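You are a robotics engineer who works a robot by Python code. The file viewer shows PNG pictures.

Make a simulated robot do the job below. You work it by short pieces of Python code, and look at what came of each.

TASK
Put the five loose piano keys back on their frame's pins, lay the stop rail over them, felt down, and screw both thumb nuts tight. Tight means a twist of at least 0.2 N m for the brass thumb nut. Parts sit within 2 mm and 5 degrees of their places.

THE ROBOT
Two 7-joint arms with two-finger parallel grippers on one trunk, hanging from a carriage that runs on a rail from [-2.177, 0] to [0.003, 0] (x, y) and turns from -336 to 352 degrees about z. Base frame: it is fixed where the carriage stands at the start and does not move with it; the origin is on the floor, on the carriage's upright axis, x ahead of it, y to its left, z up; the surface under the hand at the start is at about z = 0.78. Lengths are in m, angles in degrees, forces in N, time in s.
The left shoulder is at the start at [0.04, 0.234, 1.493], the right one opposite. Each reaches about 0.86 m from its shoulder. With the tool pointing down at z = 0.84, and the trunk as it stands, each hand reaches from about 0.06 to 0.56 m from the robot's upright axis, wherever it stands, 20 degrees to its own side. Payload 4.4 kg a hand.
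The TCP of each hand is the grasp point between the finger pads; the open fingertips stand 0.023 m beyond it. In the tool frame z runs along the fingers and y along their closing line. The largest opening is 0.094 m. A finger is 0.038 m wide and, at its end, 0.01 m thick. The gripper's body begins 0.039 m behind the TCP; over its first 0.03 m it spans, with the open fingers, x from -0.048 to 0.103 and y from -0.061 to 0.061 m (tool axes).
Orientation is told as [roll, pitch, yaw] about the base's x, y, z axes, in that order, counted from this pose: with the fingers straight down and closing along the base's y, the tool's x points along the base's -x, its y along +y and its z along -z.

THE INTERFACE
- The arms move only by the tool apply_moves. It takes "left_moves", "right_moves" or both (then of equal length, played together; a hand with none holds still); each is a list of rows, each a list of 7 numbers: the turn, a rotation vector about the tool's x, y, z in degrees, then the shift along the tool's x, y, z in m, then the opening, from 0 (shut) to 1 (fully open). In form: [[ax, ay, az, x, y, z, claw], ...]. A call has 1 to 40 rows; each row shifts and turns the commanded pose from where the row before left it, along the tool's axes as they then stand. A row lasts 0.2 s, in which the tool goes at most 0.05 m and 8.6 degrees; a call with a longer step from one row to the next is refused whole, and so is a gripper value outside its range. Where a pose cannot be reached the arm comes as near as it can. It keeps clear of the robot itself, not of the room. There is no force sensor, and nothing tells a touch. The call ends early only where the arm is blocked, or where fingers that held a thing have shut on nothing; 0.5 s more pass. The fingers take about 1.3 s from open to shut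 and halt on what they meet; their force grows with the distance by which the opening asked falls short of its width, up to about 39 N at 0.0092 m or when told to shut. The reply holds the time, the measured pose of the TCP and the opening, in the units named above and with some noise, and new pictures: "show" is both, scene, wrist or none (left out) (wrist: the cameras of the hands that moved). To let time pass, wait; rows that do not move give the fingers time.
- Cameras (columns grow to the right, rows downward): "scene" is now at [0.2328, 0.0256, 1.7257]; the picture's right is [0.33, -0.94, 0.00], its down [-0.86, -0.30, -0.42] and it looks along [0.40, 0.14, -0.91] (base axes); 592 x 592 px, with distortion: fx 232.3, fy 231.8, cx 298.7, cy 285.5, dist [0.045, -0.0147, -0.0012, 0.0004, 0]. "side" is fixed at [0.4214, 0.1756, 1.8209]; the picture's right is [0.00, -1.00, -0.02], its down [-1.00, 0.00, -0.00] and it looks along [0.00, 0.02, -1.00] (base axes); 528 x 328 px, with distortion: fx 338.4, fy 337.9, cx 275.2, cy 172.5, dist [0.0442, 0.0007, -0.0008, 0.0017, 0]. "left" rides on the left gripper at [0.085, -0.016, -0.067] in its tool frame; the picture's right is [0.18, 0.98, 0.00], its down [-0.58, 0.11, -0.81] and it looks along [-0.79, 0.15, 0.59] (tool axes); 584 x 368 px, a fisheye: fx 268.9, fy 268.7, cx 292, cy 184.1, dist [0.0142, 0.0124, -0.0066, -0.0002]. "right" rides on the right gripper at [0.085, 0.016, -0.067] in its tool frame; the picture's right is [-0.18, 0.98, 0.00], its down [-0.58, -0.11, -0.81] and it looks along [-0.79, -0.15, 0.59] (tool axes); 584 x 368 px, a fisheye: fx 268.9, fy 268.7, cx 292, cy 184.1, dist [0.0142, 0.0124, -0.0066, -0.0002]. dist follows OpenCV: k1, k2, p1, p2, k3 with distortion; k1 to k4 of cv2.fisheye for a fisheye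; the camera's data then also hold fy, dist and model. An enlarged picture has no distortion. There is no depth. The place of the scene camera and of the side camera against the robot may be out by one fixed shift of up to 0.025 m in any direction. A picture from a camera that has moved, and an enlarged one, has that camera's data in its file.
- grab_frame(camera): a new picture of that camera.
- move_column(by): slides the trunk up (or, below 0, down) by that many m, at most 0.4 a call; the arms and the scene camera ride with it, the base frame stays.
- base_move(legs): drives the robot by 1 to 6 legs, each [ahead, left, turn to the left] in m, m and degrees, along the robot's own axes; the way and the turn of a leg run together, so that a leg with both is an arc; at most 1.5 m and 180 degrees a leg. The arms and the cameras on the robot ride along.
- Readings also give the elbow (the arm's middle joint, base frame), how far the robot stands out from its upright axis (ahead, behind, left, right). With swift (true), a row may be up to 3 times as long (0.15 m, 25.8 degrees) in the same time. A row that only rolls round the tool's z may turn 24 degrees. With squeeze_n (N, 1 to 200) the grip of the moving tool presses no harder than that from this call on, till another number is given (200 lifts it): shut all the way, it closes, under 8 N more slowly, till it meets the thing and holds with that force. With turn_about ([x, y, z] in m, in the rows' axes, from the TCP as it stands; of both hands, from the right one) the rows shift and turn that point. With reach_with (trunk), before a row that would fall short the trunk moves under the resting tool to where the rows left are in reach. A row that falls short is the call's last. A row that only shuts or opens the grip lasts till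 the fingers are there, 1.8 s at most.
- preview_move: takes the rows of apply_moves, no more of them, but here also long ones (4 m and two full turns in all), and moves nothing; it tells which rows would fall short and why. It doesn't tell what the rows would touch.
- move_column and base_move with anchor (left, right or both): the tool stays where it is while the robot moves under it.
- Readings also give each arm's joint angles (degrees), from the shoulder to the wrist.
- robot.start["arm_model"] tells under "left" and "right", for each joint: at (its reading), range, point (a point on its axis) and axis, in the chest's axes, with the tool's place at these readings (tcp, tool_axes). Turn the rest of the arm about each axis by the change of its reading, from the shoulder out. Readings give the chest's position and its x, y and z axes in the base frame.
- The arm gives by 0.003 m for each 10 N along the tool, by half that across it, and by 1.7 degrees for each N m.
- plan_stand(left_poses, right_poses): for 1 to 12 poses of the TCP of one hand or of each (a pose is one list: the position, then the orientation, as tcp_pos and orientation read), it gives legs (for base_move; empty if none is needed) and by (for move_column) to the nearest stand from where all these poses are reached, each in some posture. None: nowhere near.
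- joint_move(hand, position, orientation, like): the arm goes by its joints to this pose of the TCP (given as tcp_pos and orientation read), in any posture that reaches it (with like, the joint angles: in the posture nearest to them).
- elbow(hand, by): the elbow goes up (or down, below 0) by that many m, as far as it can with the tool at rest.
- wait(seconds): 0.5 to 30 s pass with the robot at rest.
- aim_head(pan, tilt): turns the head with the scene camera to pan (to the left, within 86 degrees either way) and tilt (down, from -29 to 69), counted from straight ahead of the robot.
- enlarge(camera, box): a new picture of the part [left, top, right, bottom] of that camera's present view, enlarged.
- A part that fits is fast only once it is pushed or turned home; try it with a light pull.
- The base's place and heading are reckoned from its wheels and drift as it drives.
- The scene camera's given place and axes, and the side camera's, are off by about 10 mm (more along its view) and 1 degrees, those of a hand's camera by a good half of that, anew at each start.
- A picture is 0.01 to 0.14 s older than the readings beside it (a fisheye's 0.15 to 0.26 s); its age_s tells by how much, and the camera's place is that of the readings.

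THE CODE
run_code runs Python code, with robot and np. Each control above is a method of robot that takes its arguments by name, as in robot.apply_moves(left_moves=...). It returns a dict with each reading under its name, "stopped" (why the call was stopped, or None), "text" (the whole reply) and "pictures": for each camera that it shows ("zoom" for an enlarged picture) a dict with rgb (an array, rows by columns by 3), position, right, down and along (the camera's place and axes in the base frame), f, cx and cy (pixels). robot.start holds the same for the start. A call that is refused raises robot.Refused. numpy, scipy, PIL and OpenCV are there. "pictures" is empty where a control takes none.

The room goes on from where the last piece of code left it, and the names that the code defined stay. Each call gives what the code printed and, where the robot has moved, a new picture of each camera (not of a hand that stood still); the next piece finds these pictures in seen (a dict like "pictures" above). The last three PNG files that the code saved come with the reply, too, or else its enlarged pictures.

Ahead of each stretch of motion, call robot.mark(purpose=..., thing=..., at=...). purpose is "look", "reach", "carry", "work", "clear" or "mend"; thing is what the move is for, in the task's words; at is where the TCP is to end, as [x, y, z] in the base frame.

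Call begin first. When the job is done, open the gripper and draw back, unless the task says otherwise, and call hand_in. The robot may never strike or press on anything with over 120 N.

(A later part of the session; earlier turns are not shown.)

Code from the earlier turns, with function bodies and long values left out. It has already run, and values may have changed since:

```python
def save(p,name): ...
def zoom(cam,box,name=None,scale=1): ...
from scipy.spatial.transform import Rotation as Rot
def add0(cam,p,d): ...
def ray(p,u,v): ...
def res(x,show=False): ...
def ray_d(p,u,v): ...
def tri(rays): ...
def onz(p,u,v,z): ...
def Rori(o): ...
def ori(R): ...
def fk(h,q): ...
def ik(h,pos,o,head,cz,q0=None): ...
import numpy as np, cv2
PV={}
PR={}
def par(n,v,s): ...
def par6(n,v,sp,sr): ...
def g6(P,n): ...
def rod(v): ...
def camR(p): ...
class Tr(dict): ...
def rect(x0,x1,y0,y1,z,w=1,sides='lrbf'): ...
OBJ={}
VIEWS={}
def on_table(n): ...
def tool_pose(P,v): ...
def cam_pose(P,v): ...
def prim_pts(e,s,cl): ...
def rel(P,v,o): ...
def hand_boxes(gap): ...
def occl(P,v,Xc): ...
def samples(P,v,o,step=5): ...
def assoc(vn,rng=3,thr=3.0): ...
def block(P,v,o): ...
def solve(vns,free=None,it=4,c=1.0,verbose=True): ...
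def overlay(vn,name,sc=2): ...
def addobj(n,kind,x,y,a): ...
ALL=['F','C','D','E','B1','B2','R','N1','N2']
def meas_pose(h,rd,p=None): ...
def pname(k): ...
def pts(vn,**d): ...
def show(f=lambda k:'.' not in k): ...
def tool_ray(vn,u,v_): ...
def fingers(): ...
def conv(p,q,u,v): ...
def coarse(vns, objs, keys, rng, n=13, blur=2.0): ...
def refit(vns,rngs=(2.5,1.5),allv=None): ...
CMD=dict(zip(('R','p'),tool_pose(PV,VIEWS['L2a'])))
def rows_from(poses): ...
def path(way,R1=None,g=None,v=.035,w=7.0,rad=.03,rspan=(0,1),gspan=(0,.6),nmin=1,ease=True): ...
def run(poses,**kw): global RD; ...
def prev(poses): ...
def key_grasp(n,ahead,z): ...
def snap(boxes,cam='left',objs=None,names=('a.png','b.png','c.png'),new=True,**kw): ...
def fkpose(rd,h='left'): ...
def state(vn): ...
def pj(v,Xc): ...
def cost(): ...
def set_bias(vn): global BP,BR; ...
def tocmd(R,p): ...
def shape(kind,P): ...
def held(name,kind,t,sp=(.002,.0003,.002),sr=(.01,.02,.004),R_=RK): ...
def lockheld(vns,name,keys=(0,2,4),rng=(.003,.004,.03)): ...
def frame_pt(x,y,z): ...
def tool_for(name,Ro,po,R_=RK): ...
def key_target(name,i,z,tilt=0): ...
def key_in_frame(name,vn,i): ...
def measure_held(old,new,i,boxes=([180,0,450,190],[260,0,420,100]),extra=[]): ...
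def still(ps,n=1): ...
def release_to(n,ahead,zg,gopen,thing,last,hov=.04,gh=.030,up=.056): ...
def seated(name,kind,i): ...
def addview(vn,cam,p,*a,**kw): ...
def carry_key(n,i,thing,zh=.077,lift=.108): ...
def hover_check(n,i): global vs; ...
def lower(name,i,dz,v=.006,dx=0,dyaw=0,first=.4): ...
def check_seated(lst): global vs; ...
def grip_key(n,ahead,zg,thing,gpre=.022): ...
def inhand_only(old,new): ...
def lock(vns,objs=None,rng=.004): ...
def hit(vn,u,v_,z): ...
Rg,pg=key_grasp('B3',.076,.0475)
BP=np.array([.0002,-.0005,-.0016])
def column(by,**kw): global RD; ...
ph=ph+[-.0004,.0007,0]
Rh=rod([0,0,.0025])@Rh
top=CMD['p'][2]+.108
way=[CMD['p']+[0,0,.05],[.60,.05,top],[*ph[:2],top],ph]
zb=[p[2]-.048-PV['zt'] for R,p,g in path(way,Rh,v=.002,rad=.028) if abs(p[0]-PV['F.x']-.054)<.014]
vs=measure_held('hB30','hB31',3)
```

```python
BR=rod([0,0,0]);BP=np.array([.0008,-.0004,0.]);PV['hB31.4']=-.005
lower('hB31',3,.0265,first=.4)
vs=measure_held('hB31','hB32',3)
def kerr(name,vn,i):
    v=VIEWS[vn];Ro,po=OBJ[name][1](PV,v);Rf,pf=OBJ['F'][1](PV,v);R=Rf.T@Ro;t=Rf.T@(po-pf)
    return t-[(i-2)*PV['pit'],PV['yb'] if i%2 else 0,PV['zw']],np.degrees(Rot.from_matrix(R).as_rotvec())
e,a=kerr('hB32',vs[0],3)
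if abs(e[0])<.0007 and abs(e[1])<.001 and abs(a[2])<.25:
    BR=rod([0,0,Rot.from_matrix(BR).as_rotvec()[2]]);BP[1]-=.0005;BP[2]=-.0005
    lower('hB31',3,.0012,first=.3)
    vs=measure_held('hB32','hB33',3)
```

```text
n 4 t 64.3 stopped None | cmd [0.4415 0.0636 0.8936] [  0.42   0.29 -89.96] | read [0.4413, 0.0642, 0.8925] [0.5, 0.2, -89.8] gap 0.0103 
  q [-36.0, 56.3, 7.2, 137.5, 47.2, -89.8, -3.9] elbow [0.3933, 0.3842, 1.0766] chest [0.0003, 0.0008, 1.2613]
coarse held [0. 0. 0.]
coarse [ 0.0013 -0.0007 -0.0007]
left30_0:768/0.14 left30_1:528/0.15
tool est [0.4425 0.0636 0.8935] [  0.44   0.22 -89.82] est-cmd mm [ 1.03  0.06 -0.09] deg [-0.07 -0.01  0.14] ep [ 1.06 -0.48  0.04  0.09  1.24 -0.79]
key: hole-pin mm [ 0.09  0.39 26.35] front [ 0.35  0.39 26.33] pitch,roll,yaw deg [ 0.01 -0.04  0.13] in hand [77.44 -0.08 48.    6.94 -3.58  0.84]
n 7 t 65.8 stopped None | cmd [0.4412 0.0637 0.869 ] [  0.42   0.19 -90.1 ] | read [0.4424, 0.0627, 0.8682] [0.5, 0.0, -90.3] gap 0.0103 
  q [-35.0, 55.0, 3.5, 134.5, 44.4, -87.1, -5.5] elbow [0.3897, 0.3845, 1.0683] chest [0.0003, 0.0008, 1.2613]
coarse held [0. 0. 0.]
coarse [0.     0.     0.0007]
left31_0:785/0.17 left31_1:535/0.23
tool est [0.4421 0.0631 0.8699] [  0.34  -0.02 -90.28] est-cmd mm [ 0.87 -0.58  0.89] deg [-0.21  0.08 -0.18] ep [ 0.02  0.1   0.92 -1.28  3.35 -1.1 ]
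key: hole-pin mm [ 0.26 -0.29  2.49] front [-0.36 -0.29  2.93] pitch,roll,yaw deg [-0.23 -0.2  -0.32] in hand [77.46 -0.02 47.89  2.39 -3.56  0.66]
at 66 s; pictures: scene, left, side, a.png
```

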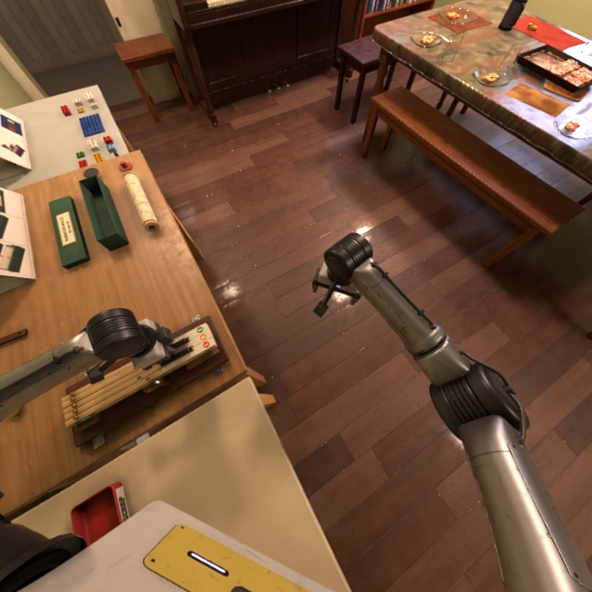

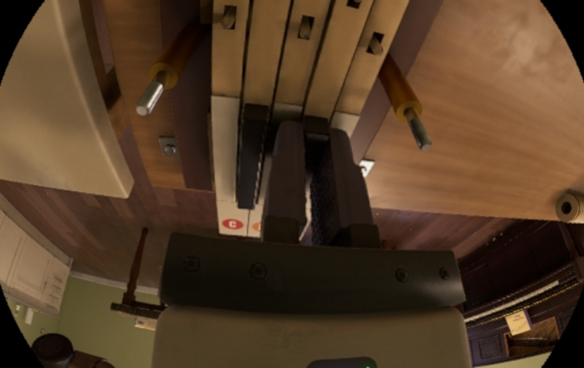

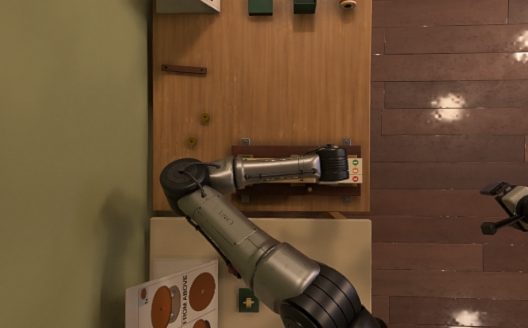

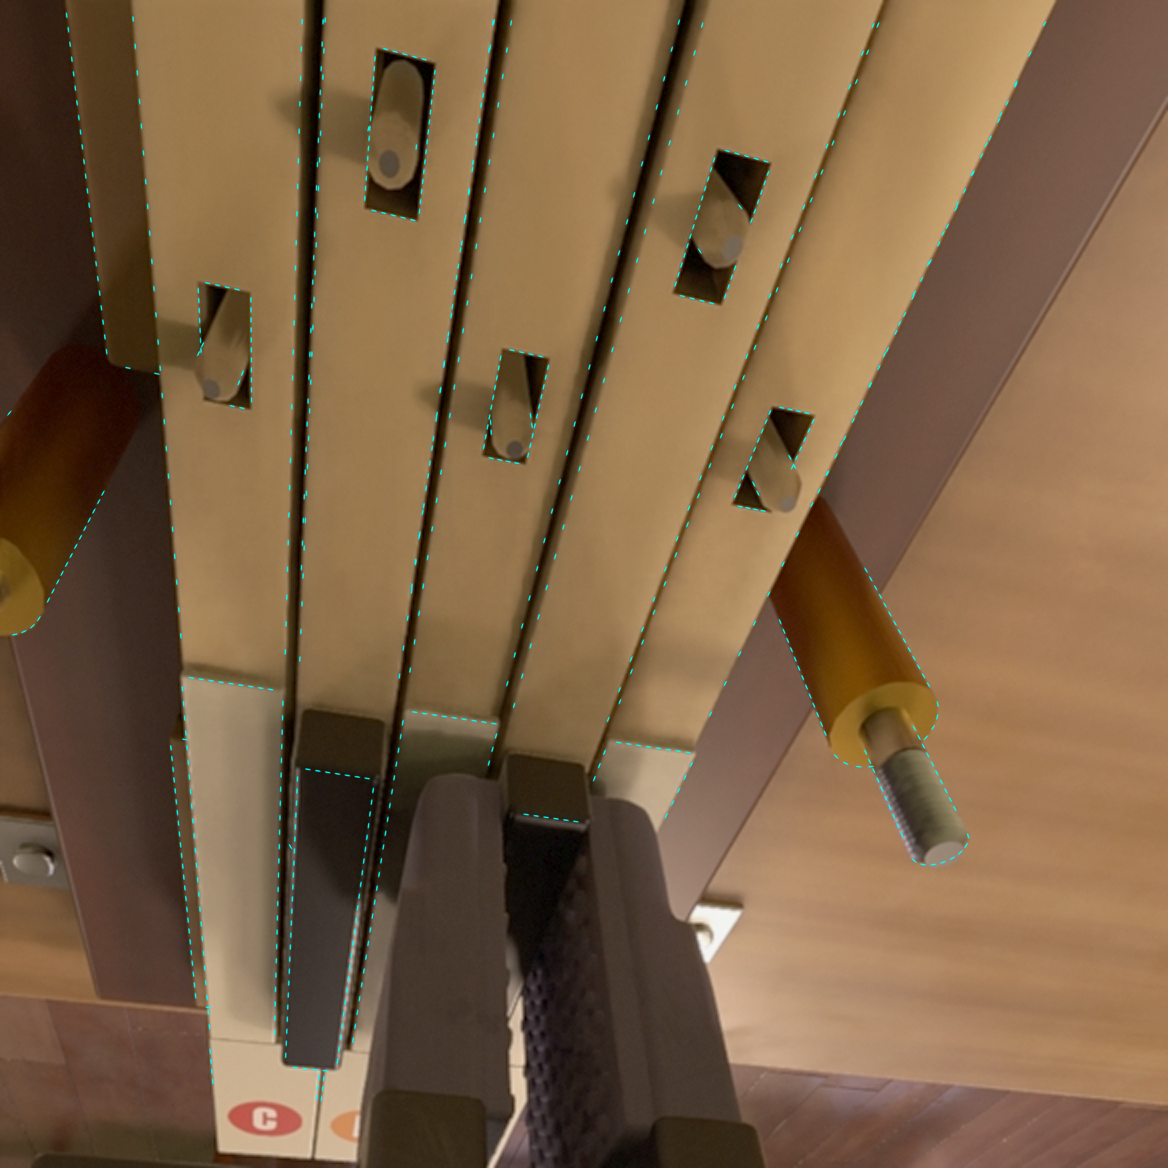

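```python
def rayw(vn,u,v_):
    v=VIEWS[vn];Rc,tc=cam_pose(PV,v);p=v['p'];d=Rc@np.array([(u/2-p['cx'])/p['f'],(v_/2-p['cy'])/p['f'],1]);return tc,d/np.linalg.norm(d)
rs=[rayw('S_rail',30,300),rayw('C_a',100,172),rayw('L_nuts',1125,1065)]
print('wall y,z',tri([(o*[0,1,1],d*[0,1,1]/np.linalg.norm(d[1:])) for o,d in rs]))
Rg,pg=key_grasp('R',.044,.0255);print(pg,ori(Rg))
top=CMD['p'][2]+.048;ph=pg+[0,0,.030]
way=[[*CMD['p'][:2],top],[.60,.27,top],ph]
ps=path(way,Rg,g=.034/.094,v=.036,rad=.028,rspan=(.25,1),gspan=(.25,1))
t_=robot.preview_move(left_moves=rows_from(ps+[(Rg,pg,.36)]))['text'];print(t_)
if 'every row' in t_:
    robot.mark(purpose='clear',thing='black piano key',at=list(map(float,way[0])))
    run([(CMD['R'],CMD['p'],.016/.094)])
    robot.mark(purpose='reach',thing='stop rail',at=list(map(float,pg)))
    run(still(path(way,Rg,g=.034/.094,v=.036,rad=.028,rspan=(.25,1),gspan=(.25,1))))
    seated('sDs','B',3)
    vs=snap([[240,0,450,130],[250,40,400,190]],names=None);lock(vs)
    vc=snap([[130,305,228,403],[55,345,175,465]],cam='scene',new=False,names=None);lock(vc)
    refit(vs+vc,rngs=(3,2,1.5));set_bias(vs[0])
    for i,n in enumerate(['sC','sCs','sD','sDs','sE']): key_in_frame(n,vs[0],i)
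    overlay(vs[0],'a.png');overlay(vc[0],'b.png');zoom('side',[280,143,368,198],'c.png',2)
```

```text
wall y,z [0.     0.6143 0.7217]
[0.7297 0.4323 0.8051] [  0.      0.    -94.211]
every row is in reach
n 1 t 66.6 stopped None | cmd [0.4412 0.0637 0.869 ] [  0.42   0.19 -90.1 ] | read [0.4423, 0.0626, 0.8681] [0.5, -0.1, -90.3] gap 0.0162 
  q [-35.0, 55.0, 3.5, 134.5, 44.4, -87.1, -5.5] elbow [0.3897, 0.3845, 1.0683] chest [0.0003, 0.0008, 1.2613]
n 18 t 70.7 stopped None | cmd [0.7297 0.4323 0.8351] [  0.     0.   -94.21] | read [0.7322, 0.4299, 0.8342] [-0.2, -0.2, -94.4] gap 0.0345 
  q [-28.4, 58.5, 37.5, 47.2, 66.2, -75.4, -100.2] elbow [0.4245, 0.3691, 1.0911] chest [0.0004, 0.0003, 1.2618]
coarse [0.    0.002 0.002]
left32_0:73/0.10 left32_1:82/0.06 scene32_0:872/0.14 scene32_1:601/0.13
tool est [0.7325 0.4304 0.834 ] [ -0.21  -0.24 -93.98] est-cmd mm [ 2.87 -1.84 -1.05] deg [-0.23  0.23  0.23] ep [ 0.58 -0.13 -0.39 -1.7   0.31  7.81]
key: hole-pin mm [0.03 0.64 0.19] front [-0.06  0.64  0.23] pitch,roll,yaw deg [-0.02  0.44 -0.04] in hand [ 0.03  0.64  0.19 -0.26  7.76 -0.64]
key: hole-pin mm [0.86 0.21 0.26] front [0.87 0.21 0.22] pitch,roll,yaw deg [ 0.02 -1.01  0.  ] in hand [  0.86   0.21   0.26   0.34 -17.67   0.04]
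key: hole-pin mm [0.09 0.57 0.21] front [-0.12  0.57  0.11] pitch,roll,yaw deg [ 0.04  0.67 -0.08] in hand [ 0.09  0.57  0.21  0.73 11.64 -1.38]
key: hole-pin mm [-0.27 -1.1   1.42] front [-0.93 -1.1   1.77] pitch,roll,yaw deg [-0.18 -0.12 -0.34] in hand [-0.27 -1.1   1.42 -3.16 -2.01 -5.93]
key: hole-pin mm [-0.35  0.65  0.23] front [-0.26  0.65  0.14] pitch,roll,yaw deg [0.04 0.65 0.04] in hand [-0.35  0.65  0.23  0.64 11.34  0.64]
at 71 s; pictures: scene, left, side, a.png, b.png, c.png
```

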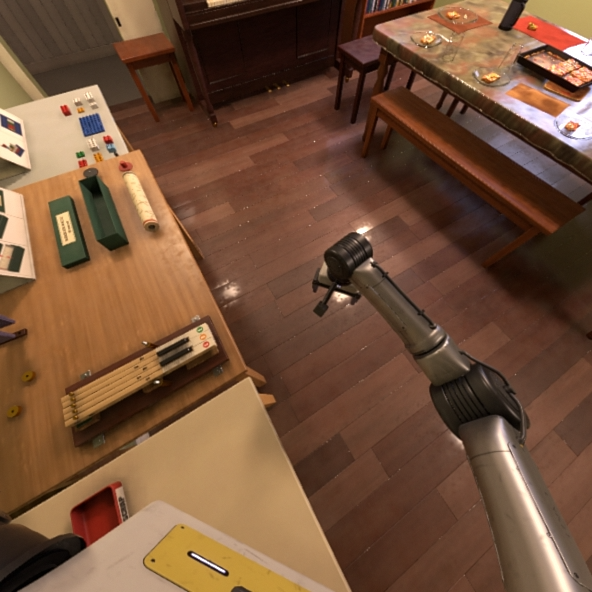

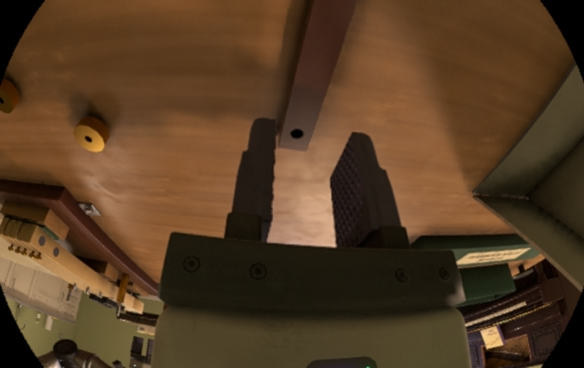

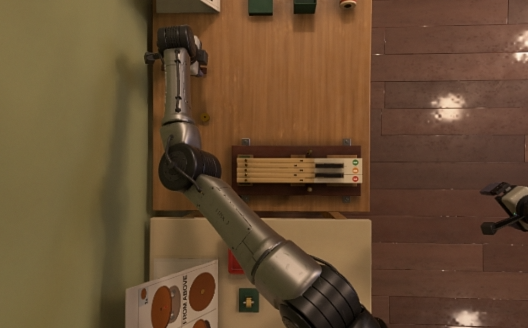

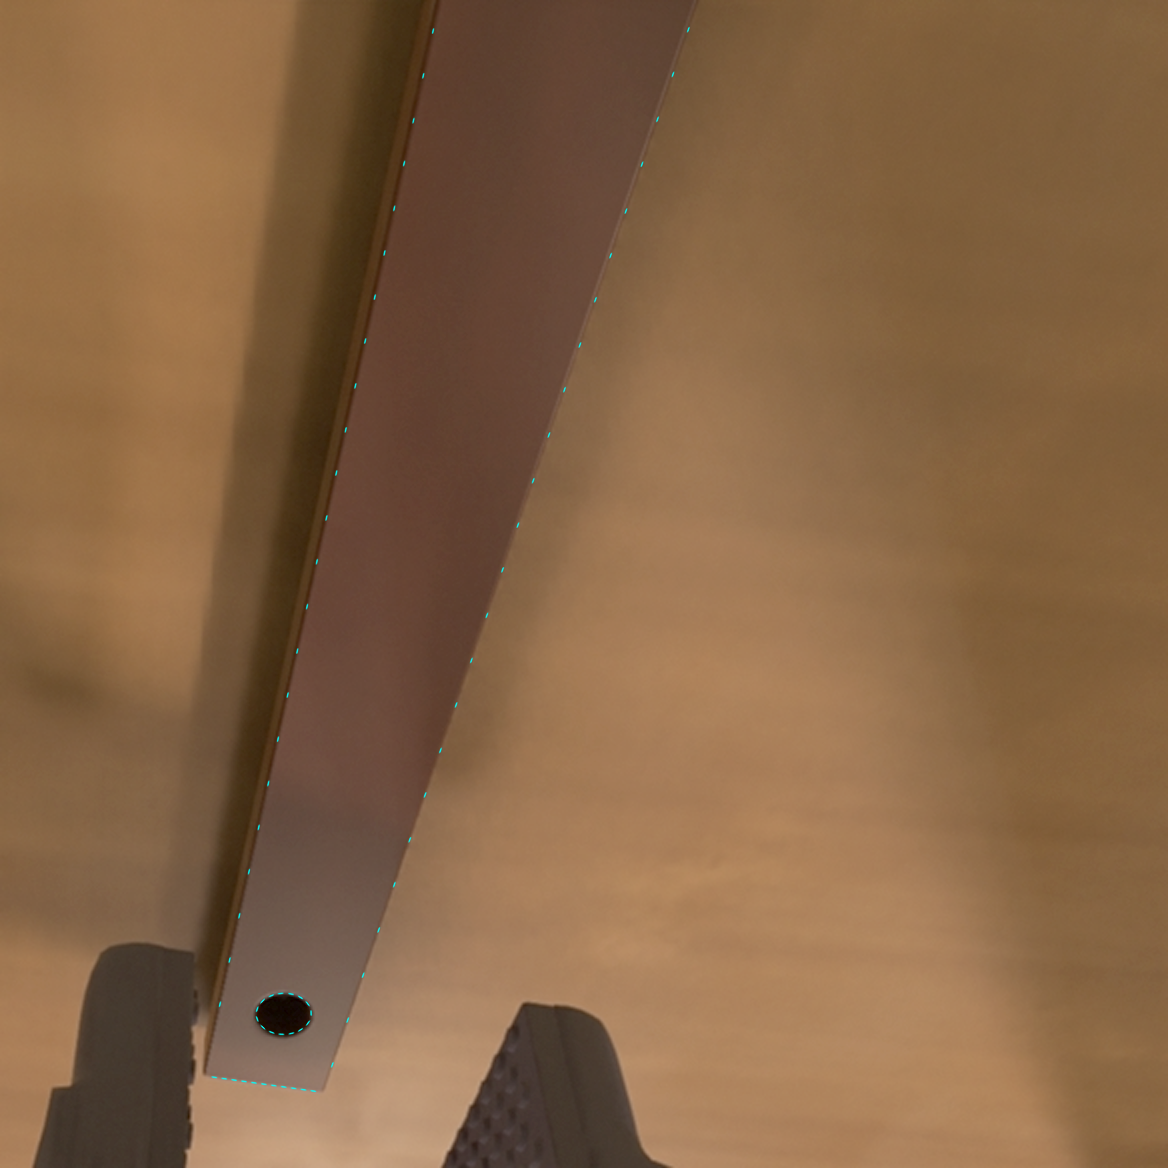

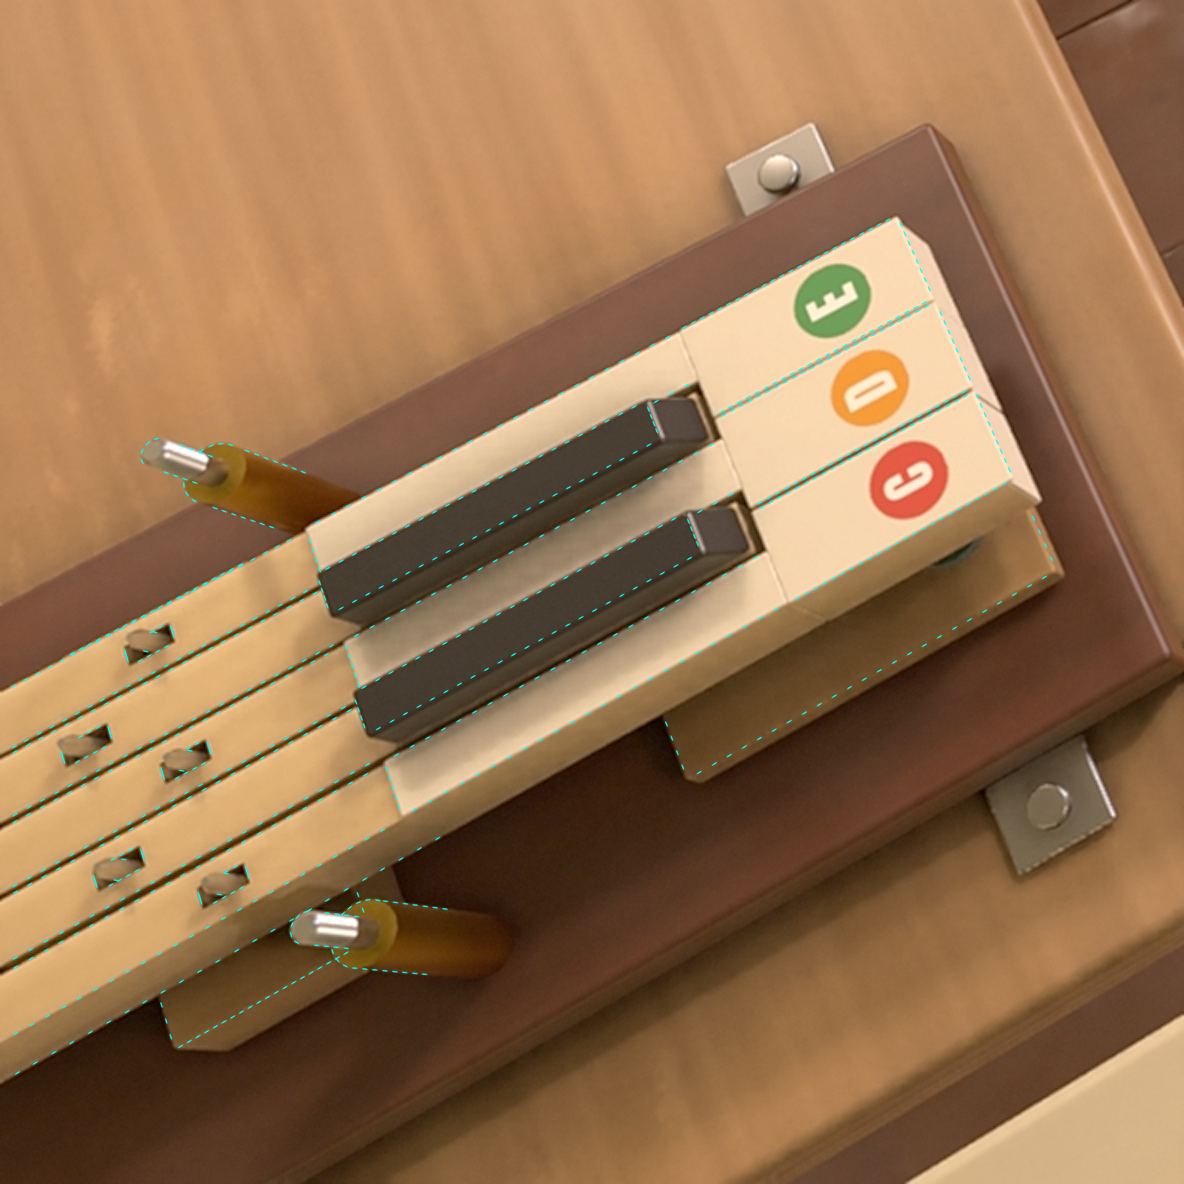

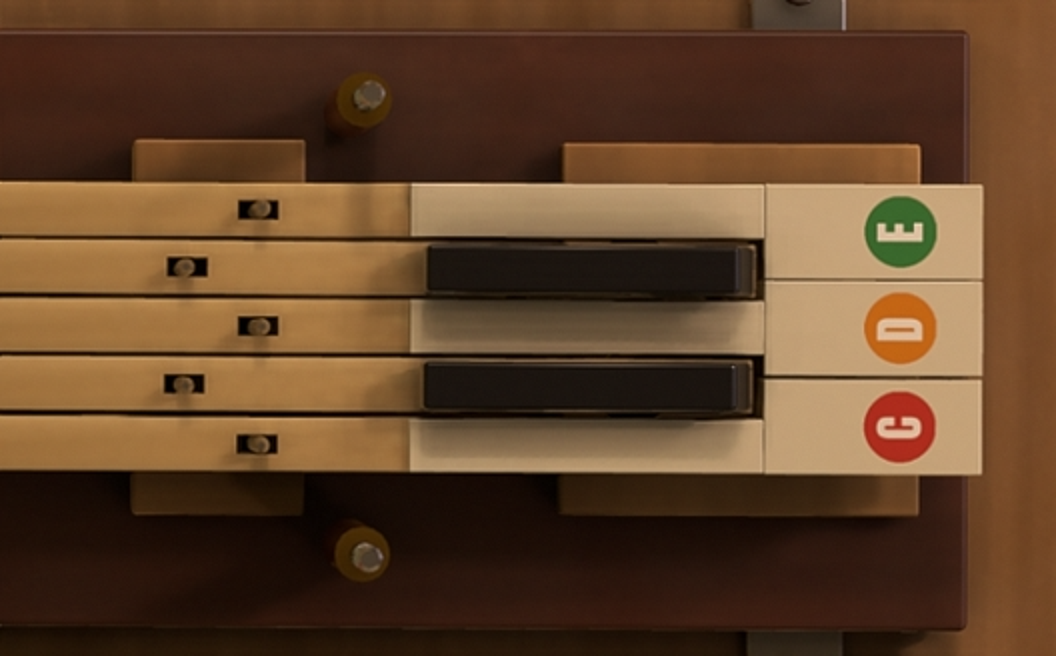

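```python
KN=['C','Cs','D','Ds','E']
def reseat(old,new,vns):
    for i,n in enumerate(KN):
        ALL.remove(old+n);seated(new+n,'B' if i%2 else n,i)
        for j in range(6): PV[f'{new}{n}.{j}']=PV[f'{old}{n}.{j}']
        for vn in vns:
            v=VIEWS[vn];v['objs']=[new+n if o==old+n else o for o in v['objs']]
reseat('s','t',vs+vc)
PV['tDs.1']=-.0006;PV['tDs.2']=.0003;PV['tDs.0']=0
vd=snap([[280,143,368,198],[228,143,316,198]],cam='side',new=False,names=None)
vl=snap([[0,185,100,285],[65,240,155,330]],new=False,names=('b.png','c.png'))
lock(vs+vl,rng=.003)
refit(vs+vc+vd+vl,rngs=(3,2,1.5));set_bias(vs[0])
for i,n in enumerate(KN): key_in_frame('t'+n,vs[0],i)
overlay(vl[0],'a.png');show(lambda k:k[0] in 'RN' or k=='zt')
```

```text
coarse [ 0.     -0.001  -0.0015]
left32_0:73/0.07 left32_1:82/0.08 scene32_0:875/0.10 scene32_1:605/0.12 side32_0:977/0.13 side32_1:625/0.14 left32_2:390/0.18 left32_3:571/0.24
tool est [0.7324 0.4309 0.8349] [ -0.08   0.04 -93.86] est-cmd mm [ 2.68 -1.38 -0.16] deg [0.04 0.08 0.35] ep [ 0.39  0.33  0.49  3.02 -2.31  9.89]
key: hole-pin mm [-0.02  0.66  0.25] front [0.14 0.66 0.21] pitch,roll,yaw deg [0.02 0.49 0.06] in hand [-0.02  0.66  0.25  0.28  8.61  1.11]
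key: hole-pin mm [0.46 0.26 0.2 ] front [0.42 0.26 0.16] pitch,roll,yaw deg [ 0.02 -0.1  -0.02] in hand [ 0.46  0.26  0.2   0.3  -1.77 -0.3 ]
key: hole-pin mm [0.1  0.6  0.27] front [0.1  0.6  0.19] pitch,roll,yaw deg [ 0.03  0.47 -0.  ] in hand [ 0.1   0.6   0.27  0.54  8.21 -0.01]
key: hole-pin mm [ 0.16 -0.46  0.31] front [-0.23 -0.46  0.34] pitch,roll,yaw deg [-0.02 -0.08 -0.2 ] in hand [ 0.16 -0.46  0.31 -0.27 -1.38 -3.56]
key: hole-pin mm [-0.66  0.65  0.27] front [-0.71  0.65  0.23] pitch,roll,yaw deg [ 0.01  1.49 -0.02] in hand [-0.66  0.65  0.27  0.24 25.96 -0.38]
Rw=17.73(0.05)  Rl=135.64(0.21)  Rh=9.71(0.13)  Rs=54.01(0.08)  Rr=3.77(0.03)  Nh=12.69(0.13)  Nr=3.14(0.03)  NR=12.73(0.05)  zt=779.64(0.44)  R.x=732.83(0.38)  R.y=476.04(0.49)  R.a=-73.99(0.94)  N1.x=588.08(0.31)  N1.y=412.00(0.44)  N1.a=-0.00(1.00)  N2.x=515.00(0.32)  N2.y=451.46(0.45)  N2.a=-0.00(1.00)
at 71 s; pictures: b.png, c.png, a.png
```

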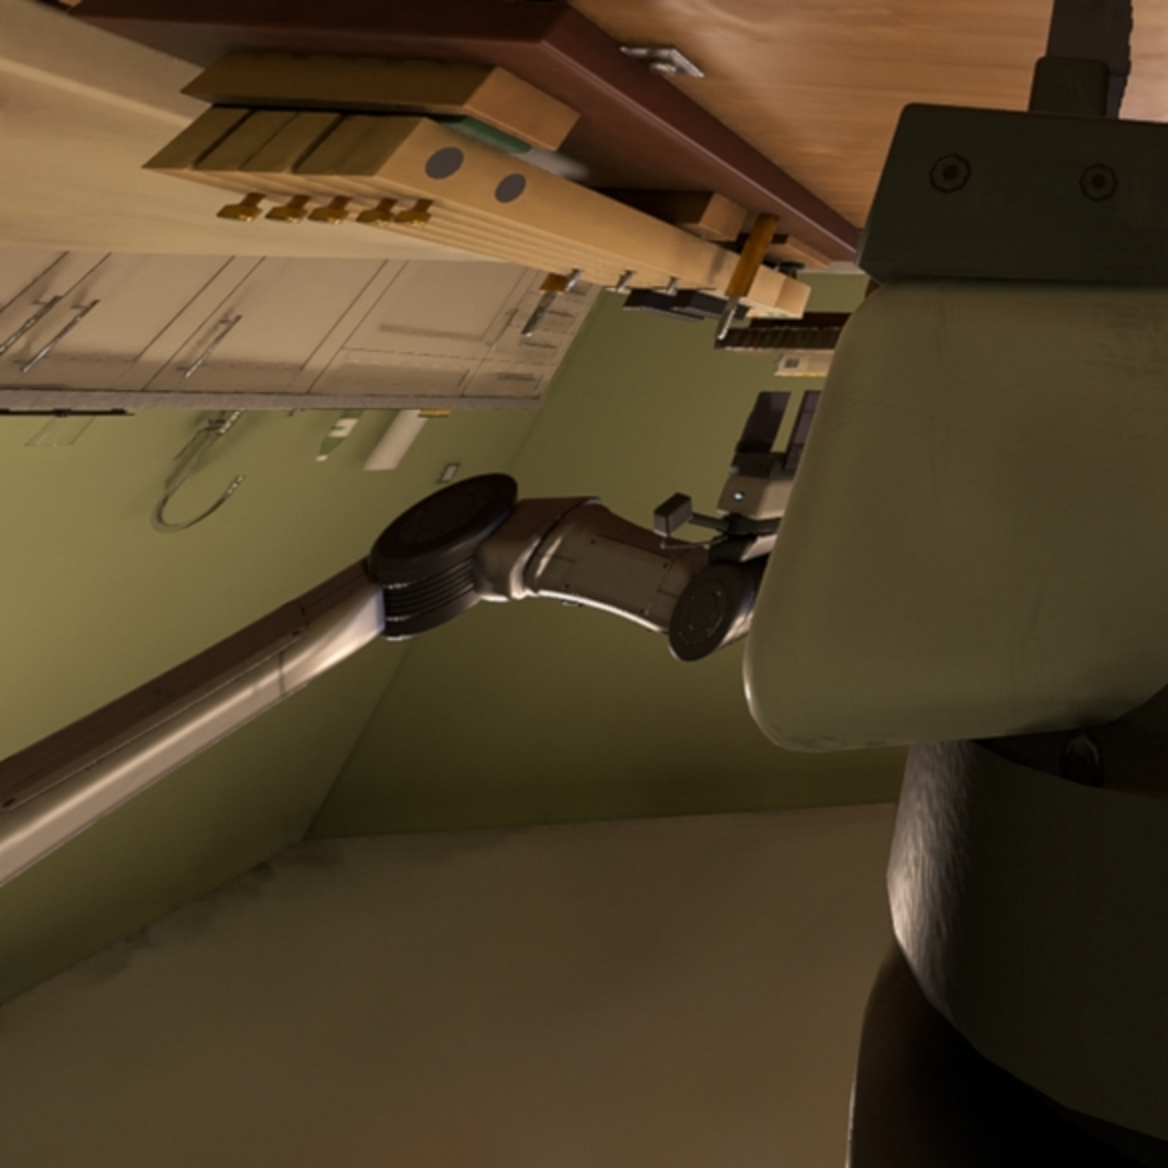

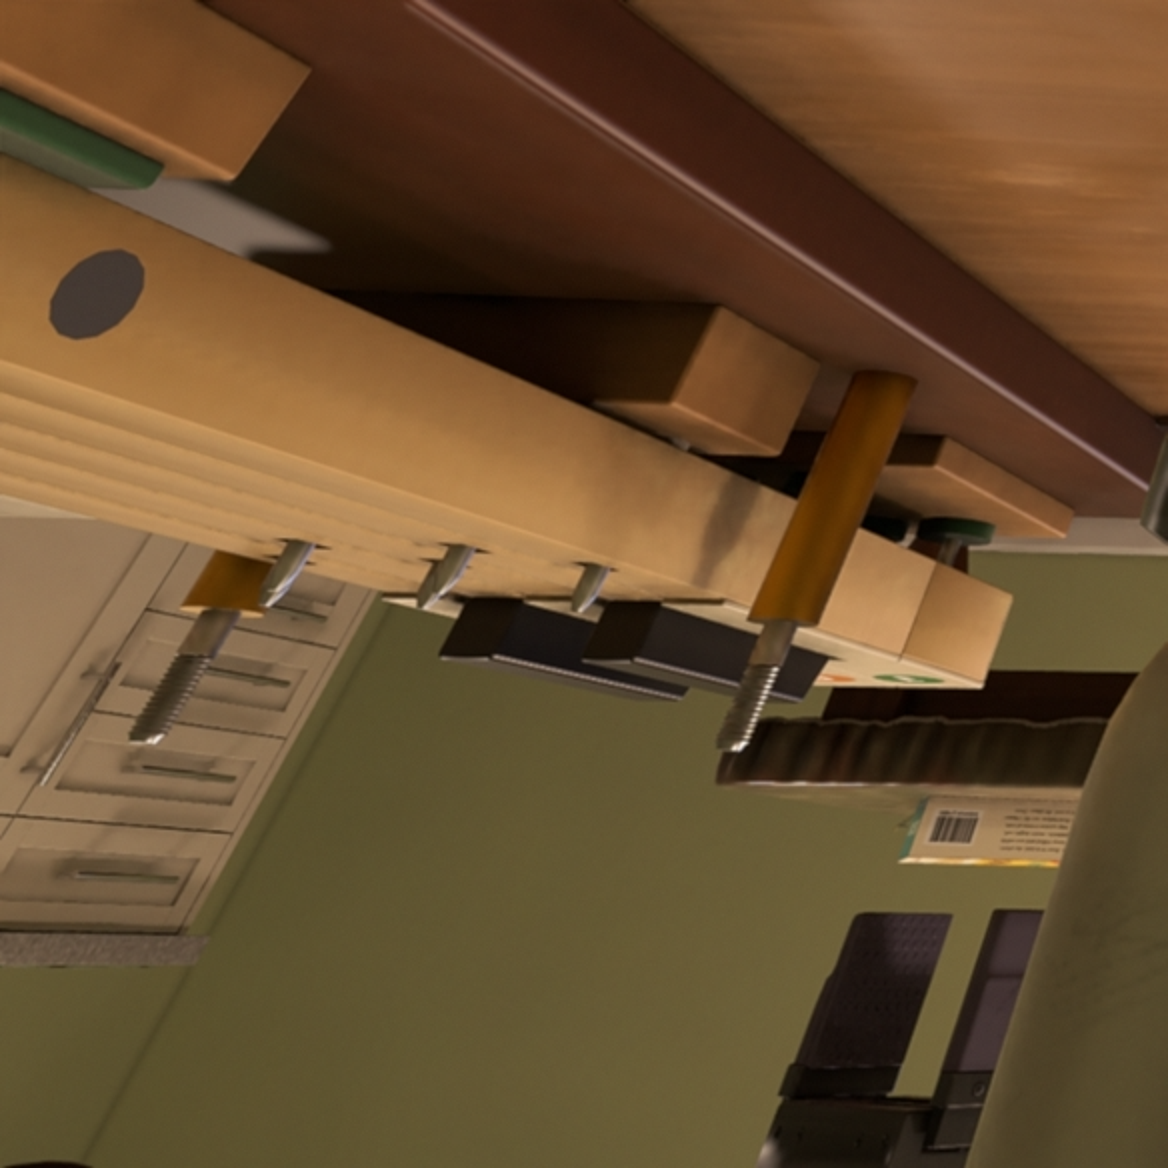

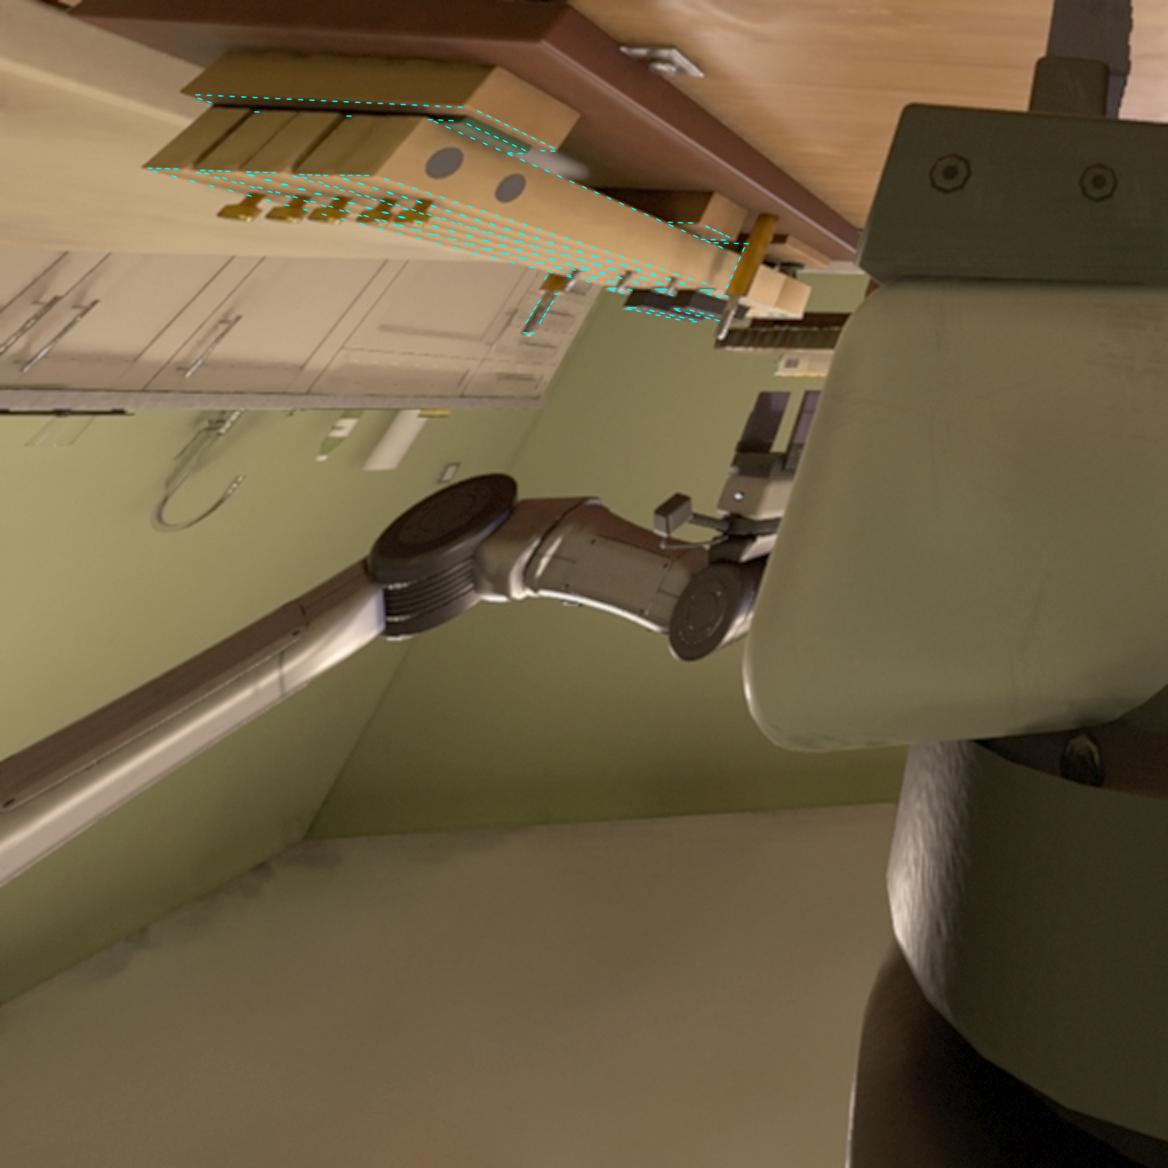

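```python
for i in range(6): PR[f'epl32.{i}']=(0,.002 if i<3 else .01)
BP=np.array([.0020,-.0012,-.0012]);BR=np.eye(3)
Rg,pg=key_grasp('R',.044,.0258);Rc_,pc_=tocmd(Rg,pg)
robot.mark(purpose='reach',thing='stop rail',at=list(map(float,pg)))
run(path([pc_],Rc_,g=.028/.094,v=.012)+[(Rc_,pc_,0.0)])
ALL.remove('R');held('hR0','R',[.044,0,.0258])
vs=snap([[240,0,450,130],[250,60,400,210],[270,0,470,40],[0,150,160,300]],objs=ALL+['hR0'],names=None)
lockheld(vs[:3],'hR0');lock(vs);refit(vs);state(vs[0]);print(g6(PV,'hR0')*1e3)
overlay(vs[1],'a.png');overlay(vs[2],'b.png')
```

```text
n 5 t 72.7 stopped None | cmd [0.7276 0.4334 0.8066] [  0.     0.   -94.24] | read [0.7296, 0.431, 0.8062] [-0.3, -0.2, -94.4] gap 0.0174 
  q [-23.3, 57.5, 33.4, 41.8, 65.2, -72.5, -103.2] elbow [0.4291, 0.356, 1.0798] chest [0.0004, 0.0003, 1.2618]
coarse held [0.0005 0.     0.005 ]
coarse [-0.0013 -0.0007 -0.002 ]
left33_0:42/0.13 left33_1:49/0.18 left33_2:72/0.10 left33_3:399/0.23
tool est [0.73   0.4325 0.8065] [ -0.27   0.12 -94.5 ] est-cmd mm [ 2.42 -0.87 -0.14] deg [ 0.14  0.26 -0.26] ep [ 0.77  0.75 -0.13  5.01  0.27 -1.12]
[44.8412  0.068  26.145   4.7621 -3.695   3.192 ]
at 73 s; pictures: scene, left, side, a.png, b.png
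```

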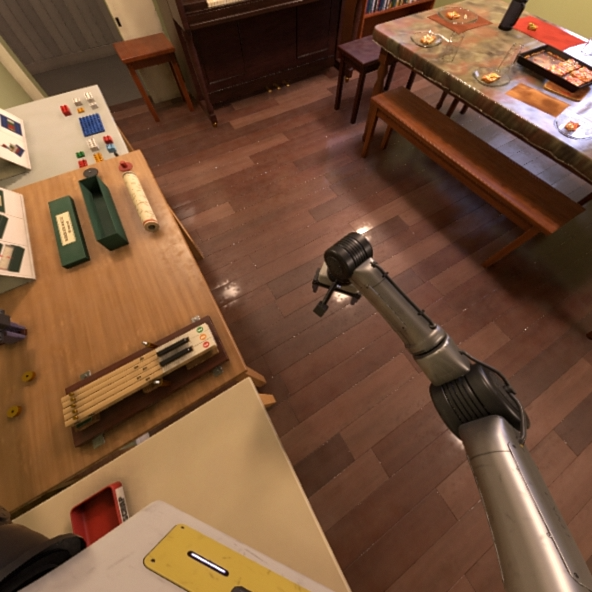

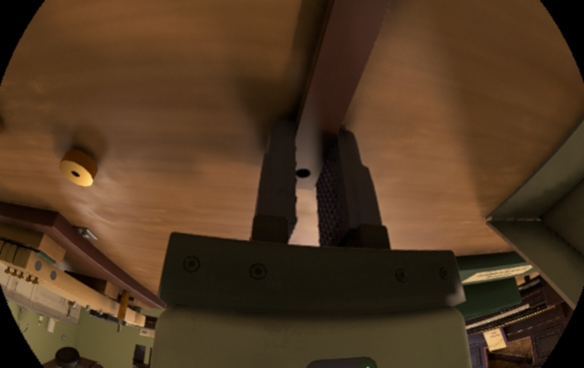

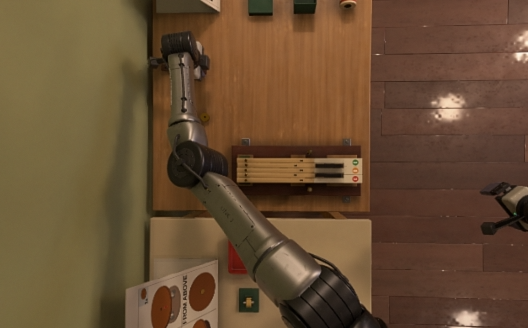

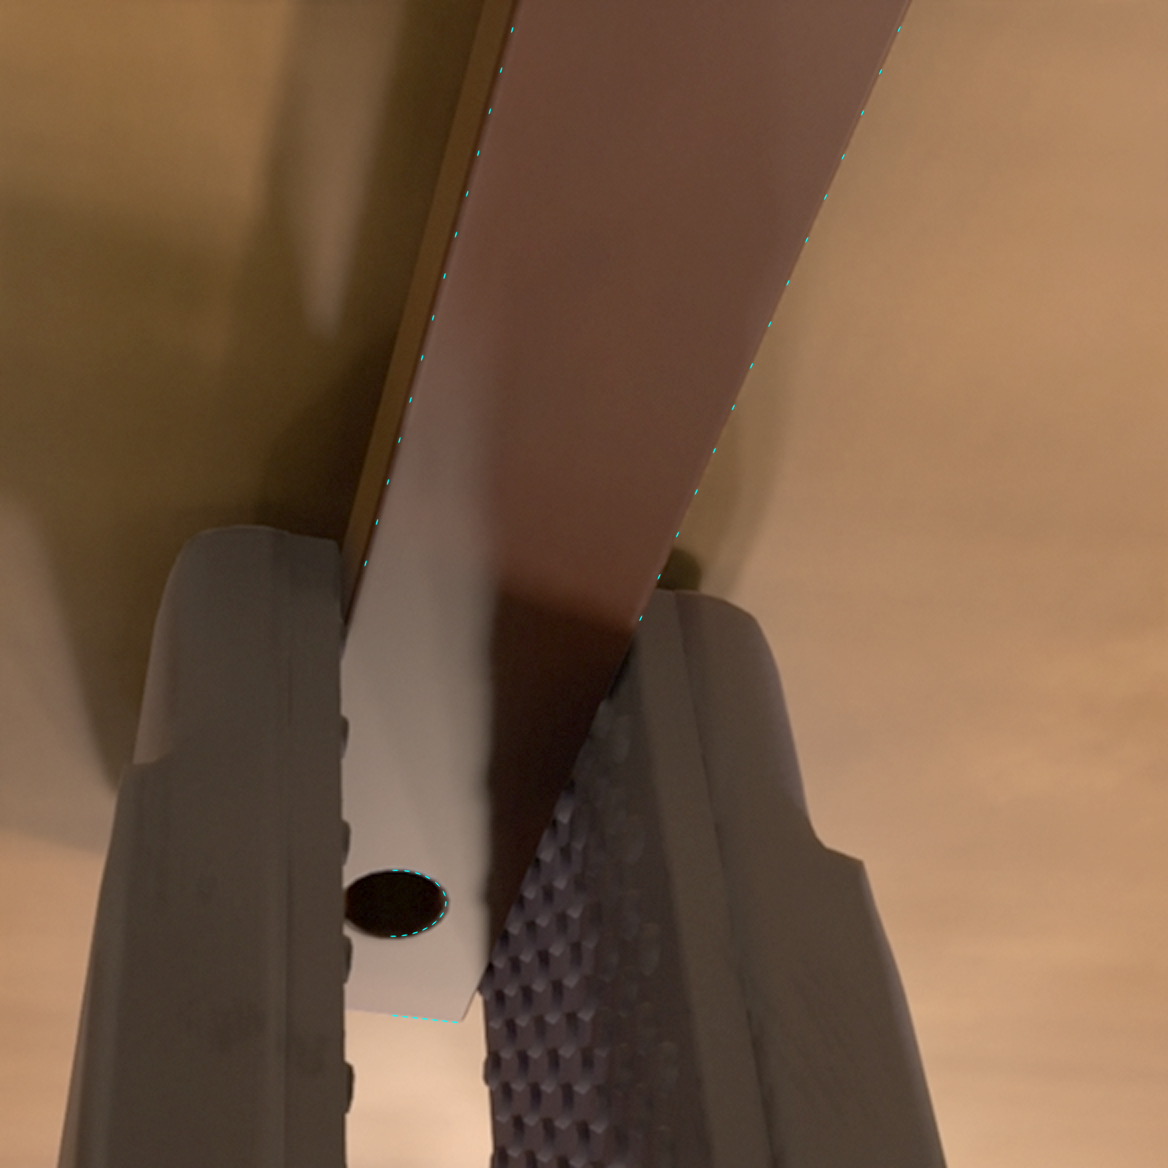

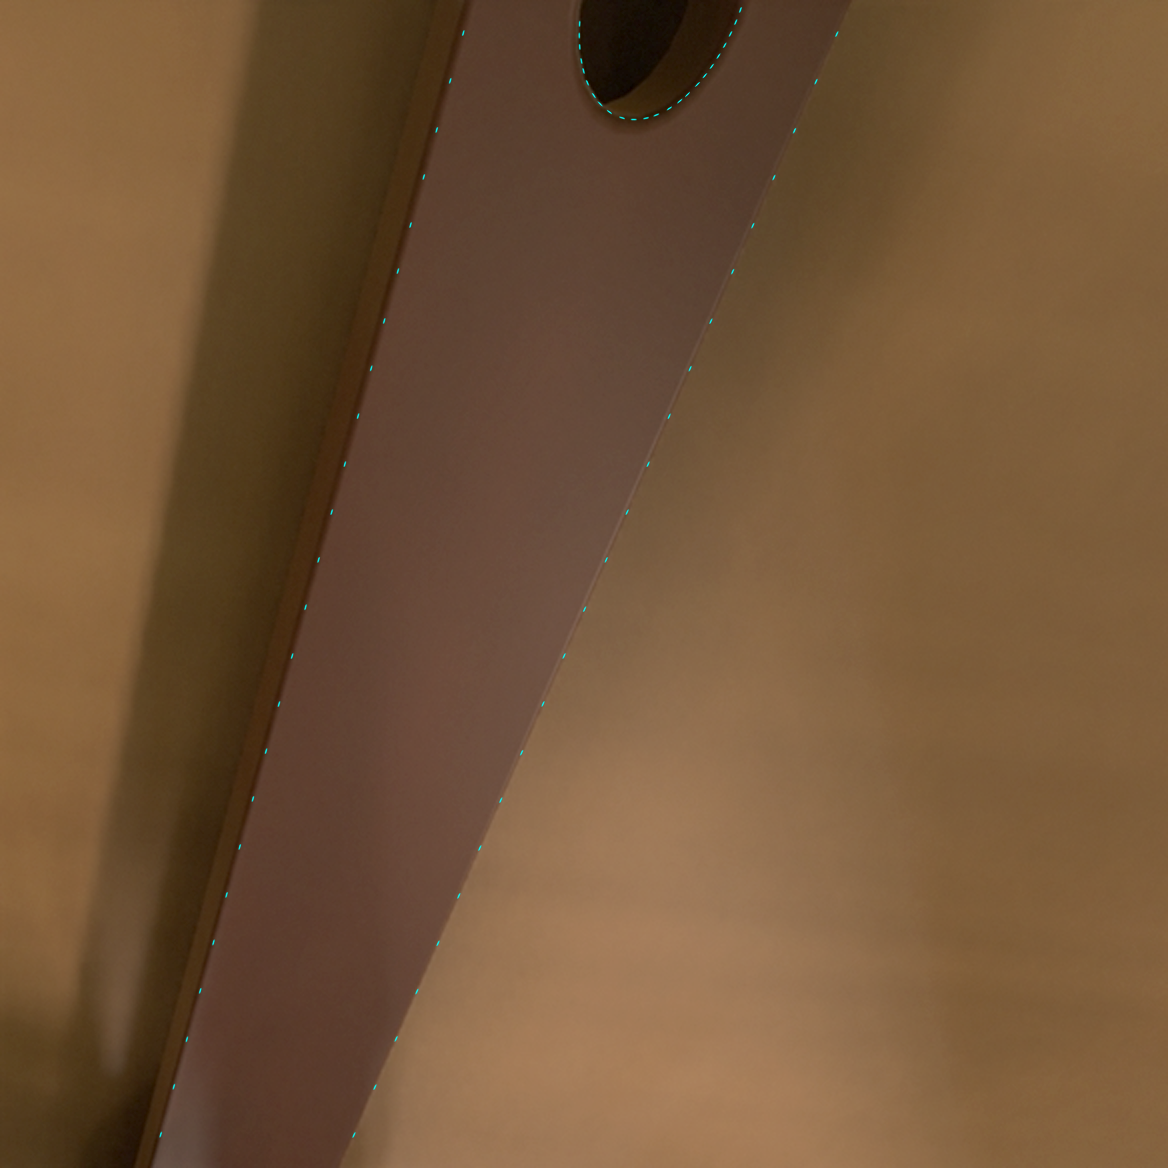

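```python
def rail_target(name,z):
    Rf=OBJ['F'][1](PV,None)[0];return tool_for(name,Rf@rod([0,0,np.pi/2]),frame_pt(0,PV['ypo'],z))
robot.mark(purpose='carry',thing='stop rail',at=list(map(float,rail_target('hR0',.066)[1])))
column(.10)
Rh,ph=rail_target('hR0',.097)
ps=path([[.60,.27,ph[2]+.025],ph+[0,0,.02],ph],Rh,v=.034,rad=.03,rspan=(.05,.85))
t_=robot.preview_move(left_moves=rows_from(ps))['text'];print(t_)
if 'every row' in t_ and RD['left_finger_gap']>.016:
    run(still(ps,2))
    def measure_rail(old,new):
        held(new,'R',g6(PV,old)[:3])
        for j in range(3,6): PV[f'{new}.{j}']=PV[f'{old}.{j}']
        vs=snap([[170,0,470,200],[250,60,400,210],[230,0,490,40]],objs=ALL+[new],names=None)
        lockheld(vs,new);lock(vs);refit(vs);set_bias(vs[0]);rail_err(new,vs[0]);overlay(vs[0],'a.png');overlay(vs[2],'b.png');return vs
    def rail_err(name,vn):
        v=VIEWS[vn];Ro,po=OBJ[name][1](PV,v);Rf,pf=OBJ['F'][1](PV,v);R=Rf.T@Ro;t=Rf.T@(po-pf)
        for s in(1,-1): print('hole',s,np.round((t+R@[0,s*PV['Rs'],.002]-[-s*PV['xpo'],PV['ypo'],PV['zsh']])*1e3,2),end=' ')
        print('rot',np.round(np.degrees(Rot.from_matrix(R@rod([0,0,-np.pi/2])).as_rotvec()),2),np.round(g6(PV,name)*1e3,2))
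    vs=measure_rail('hR0','hR1')
```

```text
t 74.5 None cmd [0.7276 0.4334 0.9054] read [0.7278, 0.4329, 0.9048] [-0.3, -0.2, -94.4] 0.0176 [-0.0018, -0.0004, 1.3606] [-23.3, 57.4, 33.4, 41.8, 65.2, -72.4, -103.3]
every row is in reach
n 21 t 79.0 stopped None | cmd [0.4733 0.0989 0.9027] [0.27 0.21 0.2 ] | read [0.4732, 0.0968, 0.9037] [0.4, 0.1, -0.2] gap 0.0176 
  q [-25.5, 13.6, 26.9, 121.7, 23.1, -102.9, 36.5] elbow [0.2066, 0.2783, 1.023] chest [-0.0015, -0.0004, 1.3606]
coarse held [-0.0005  0.      0.005 ]
coarse [ 0.     0.    -0.002]
left34_0:559/0.15 left34_1:267/0.12 left34_2:572/0.15
tool est [0.4732 0.0979 0.9038] [0.21 0.31 0.01] est-cmd mm [-0.08 -0.92  1.07] deg [-0.07  0.1  -0.19] ep [-0.05 -0.02 -1.09 -1.99  2.43  1.9 ]
hole 1 [-0.12 -0.48 31.66] hole -1 [ 0.13 -0.86 32.01] rot [-0.16 -0.19 -0.2 ] [44.71  0.2  26.57  6.46 -8.59  3.29]
at 79 s; pictures: scene, right, left, side, a.png, b.png
```

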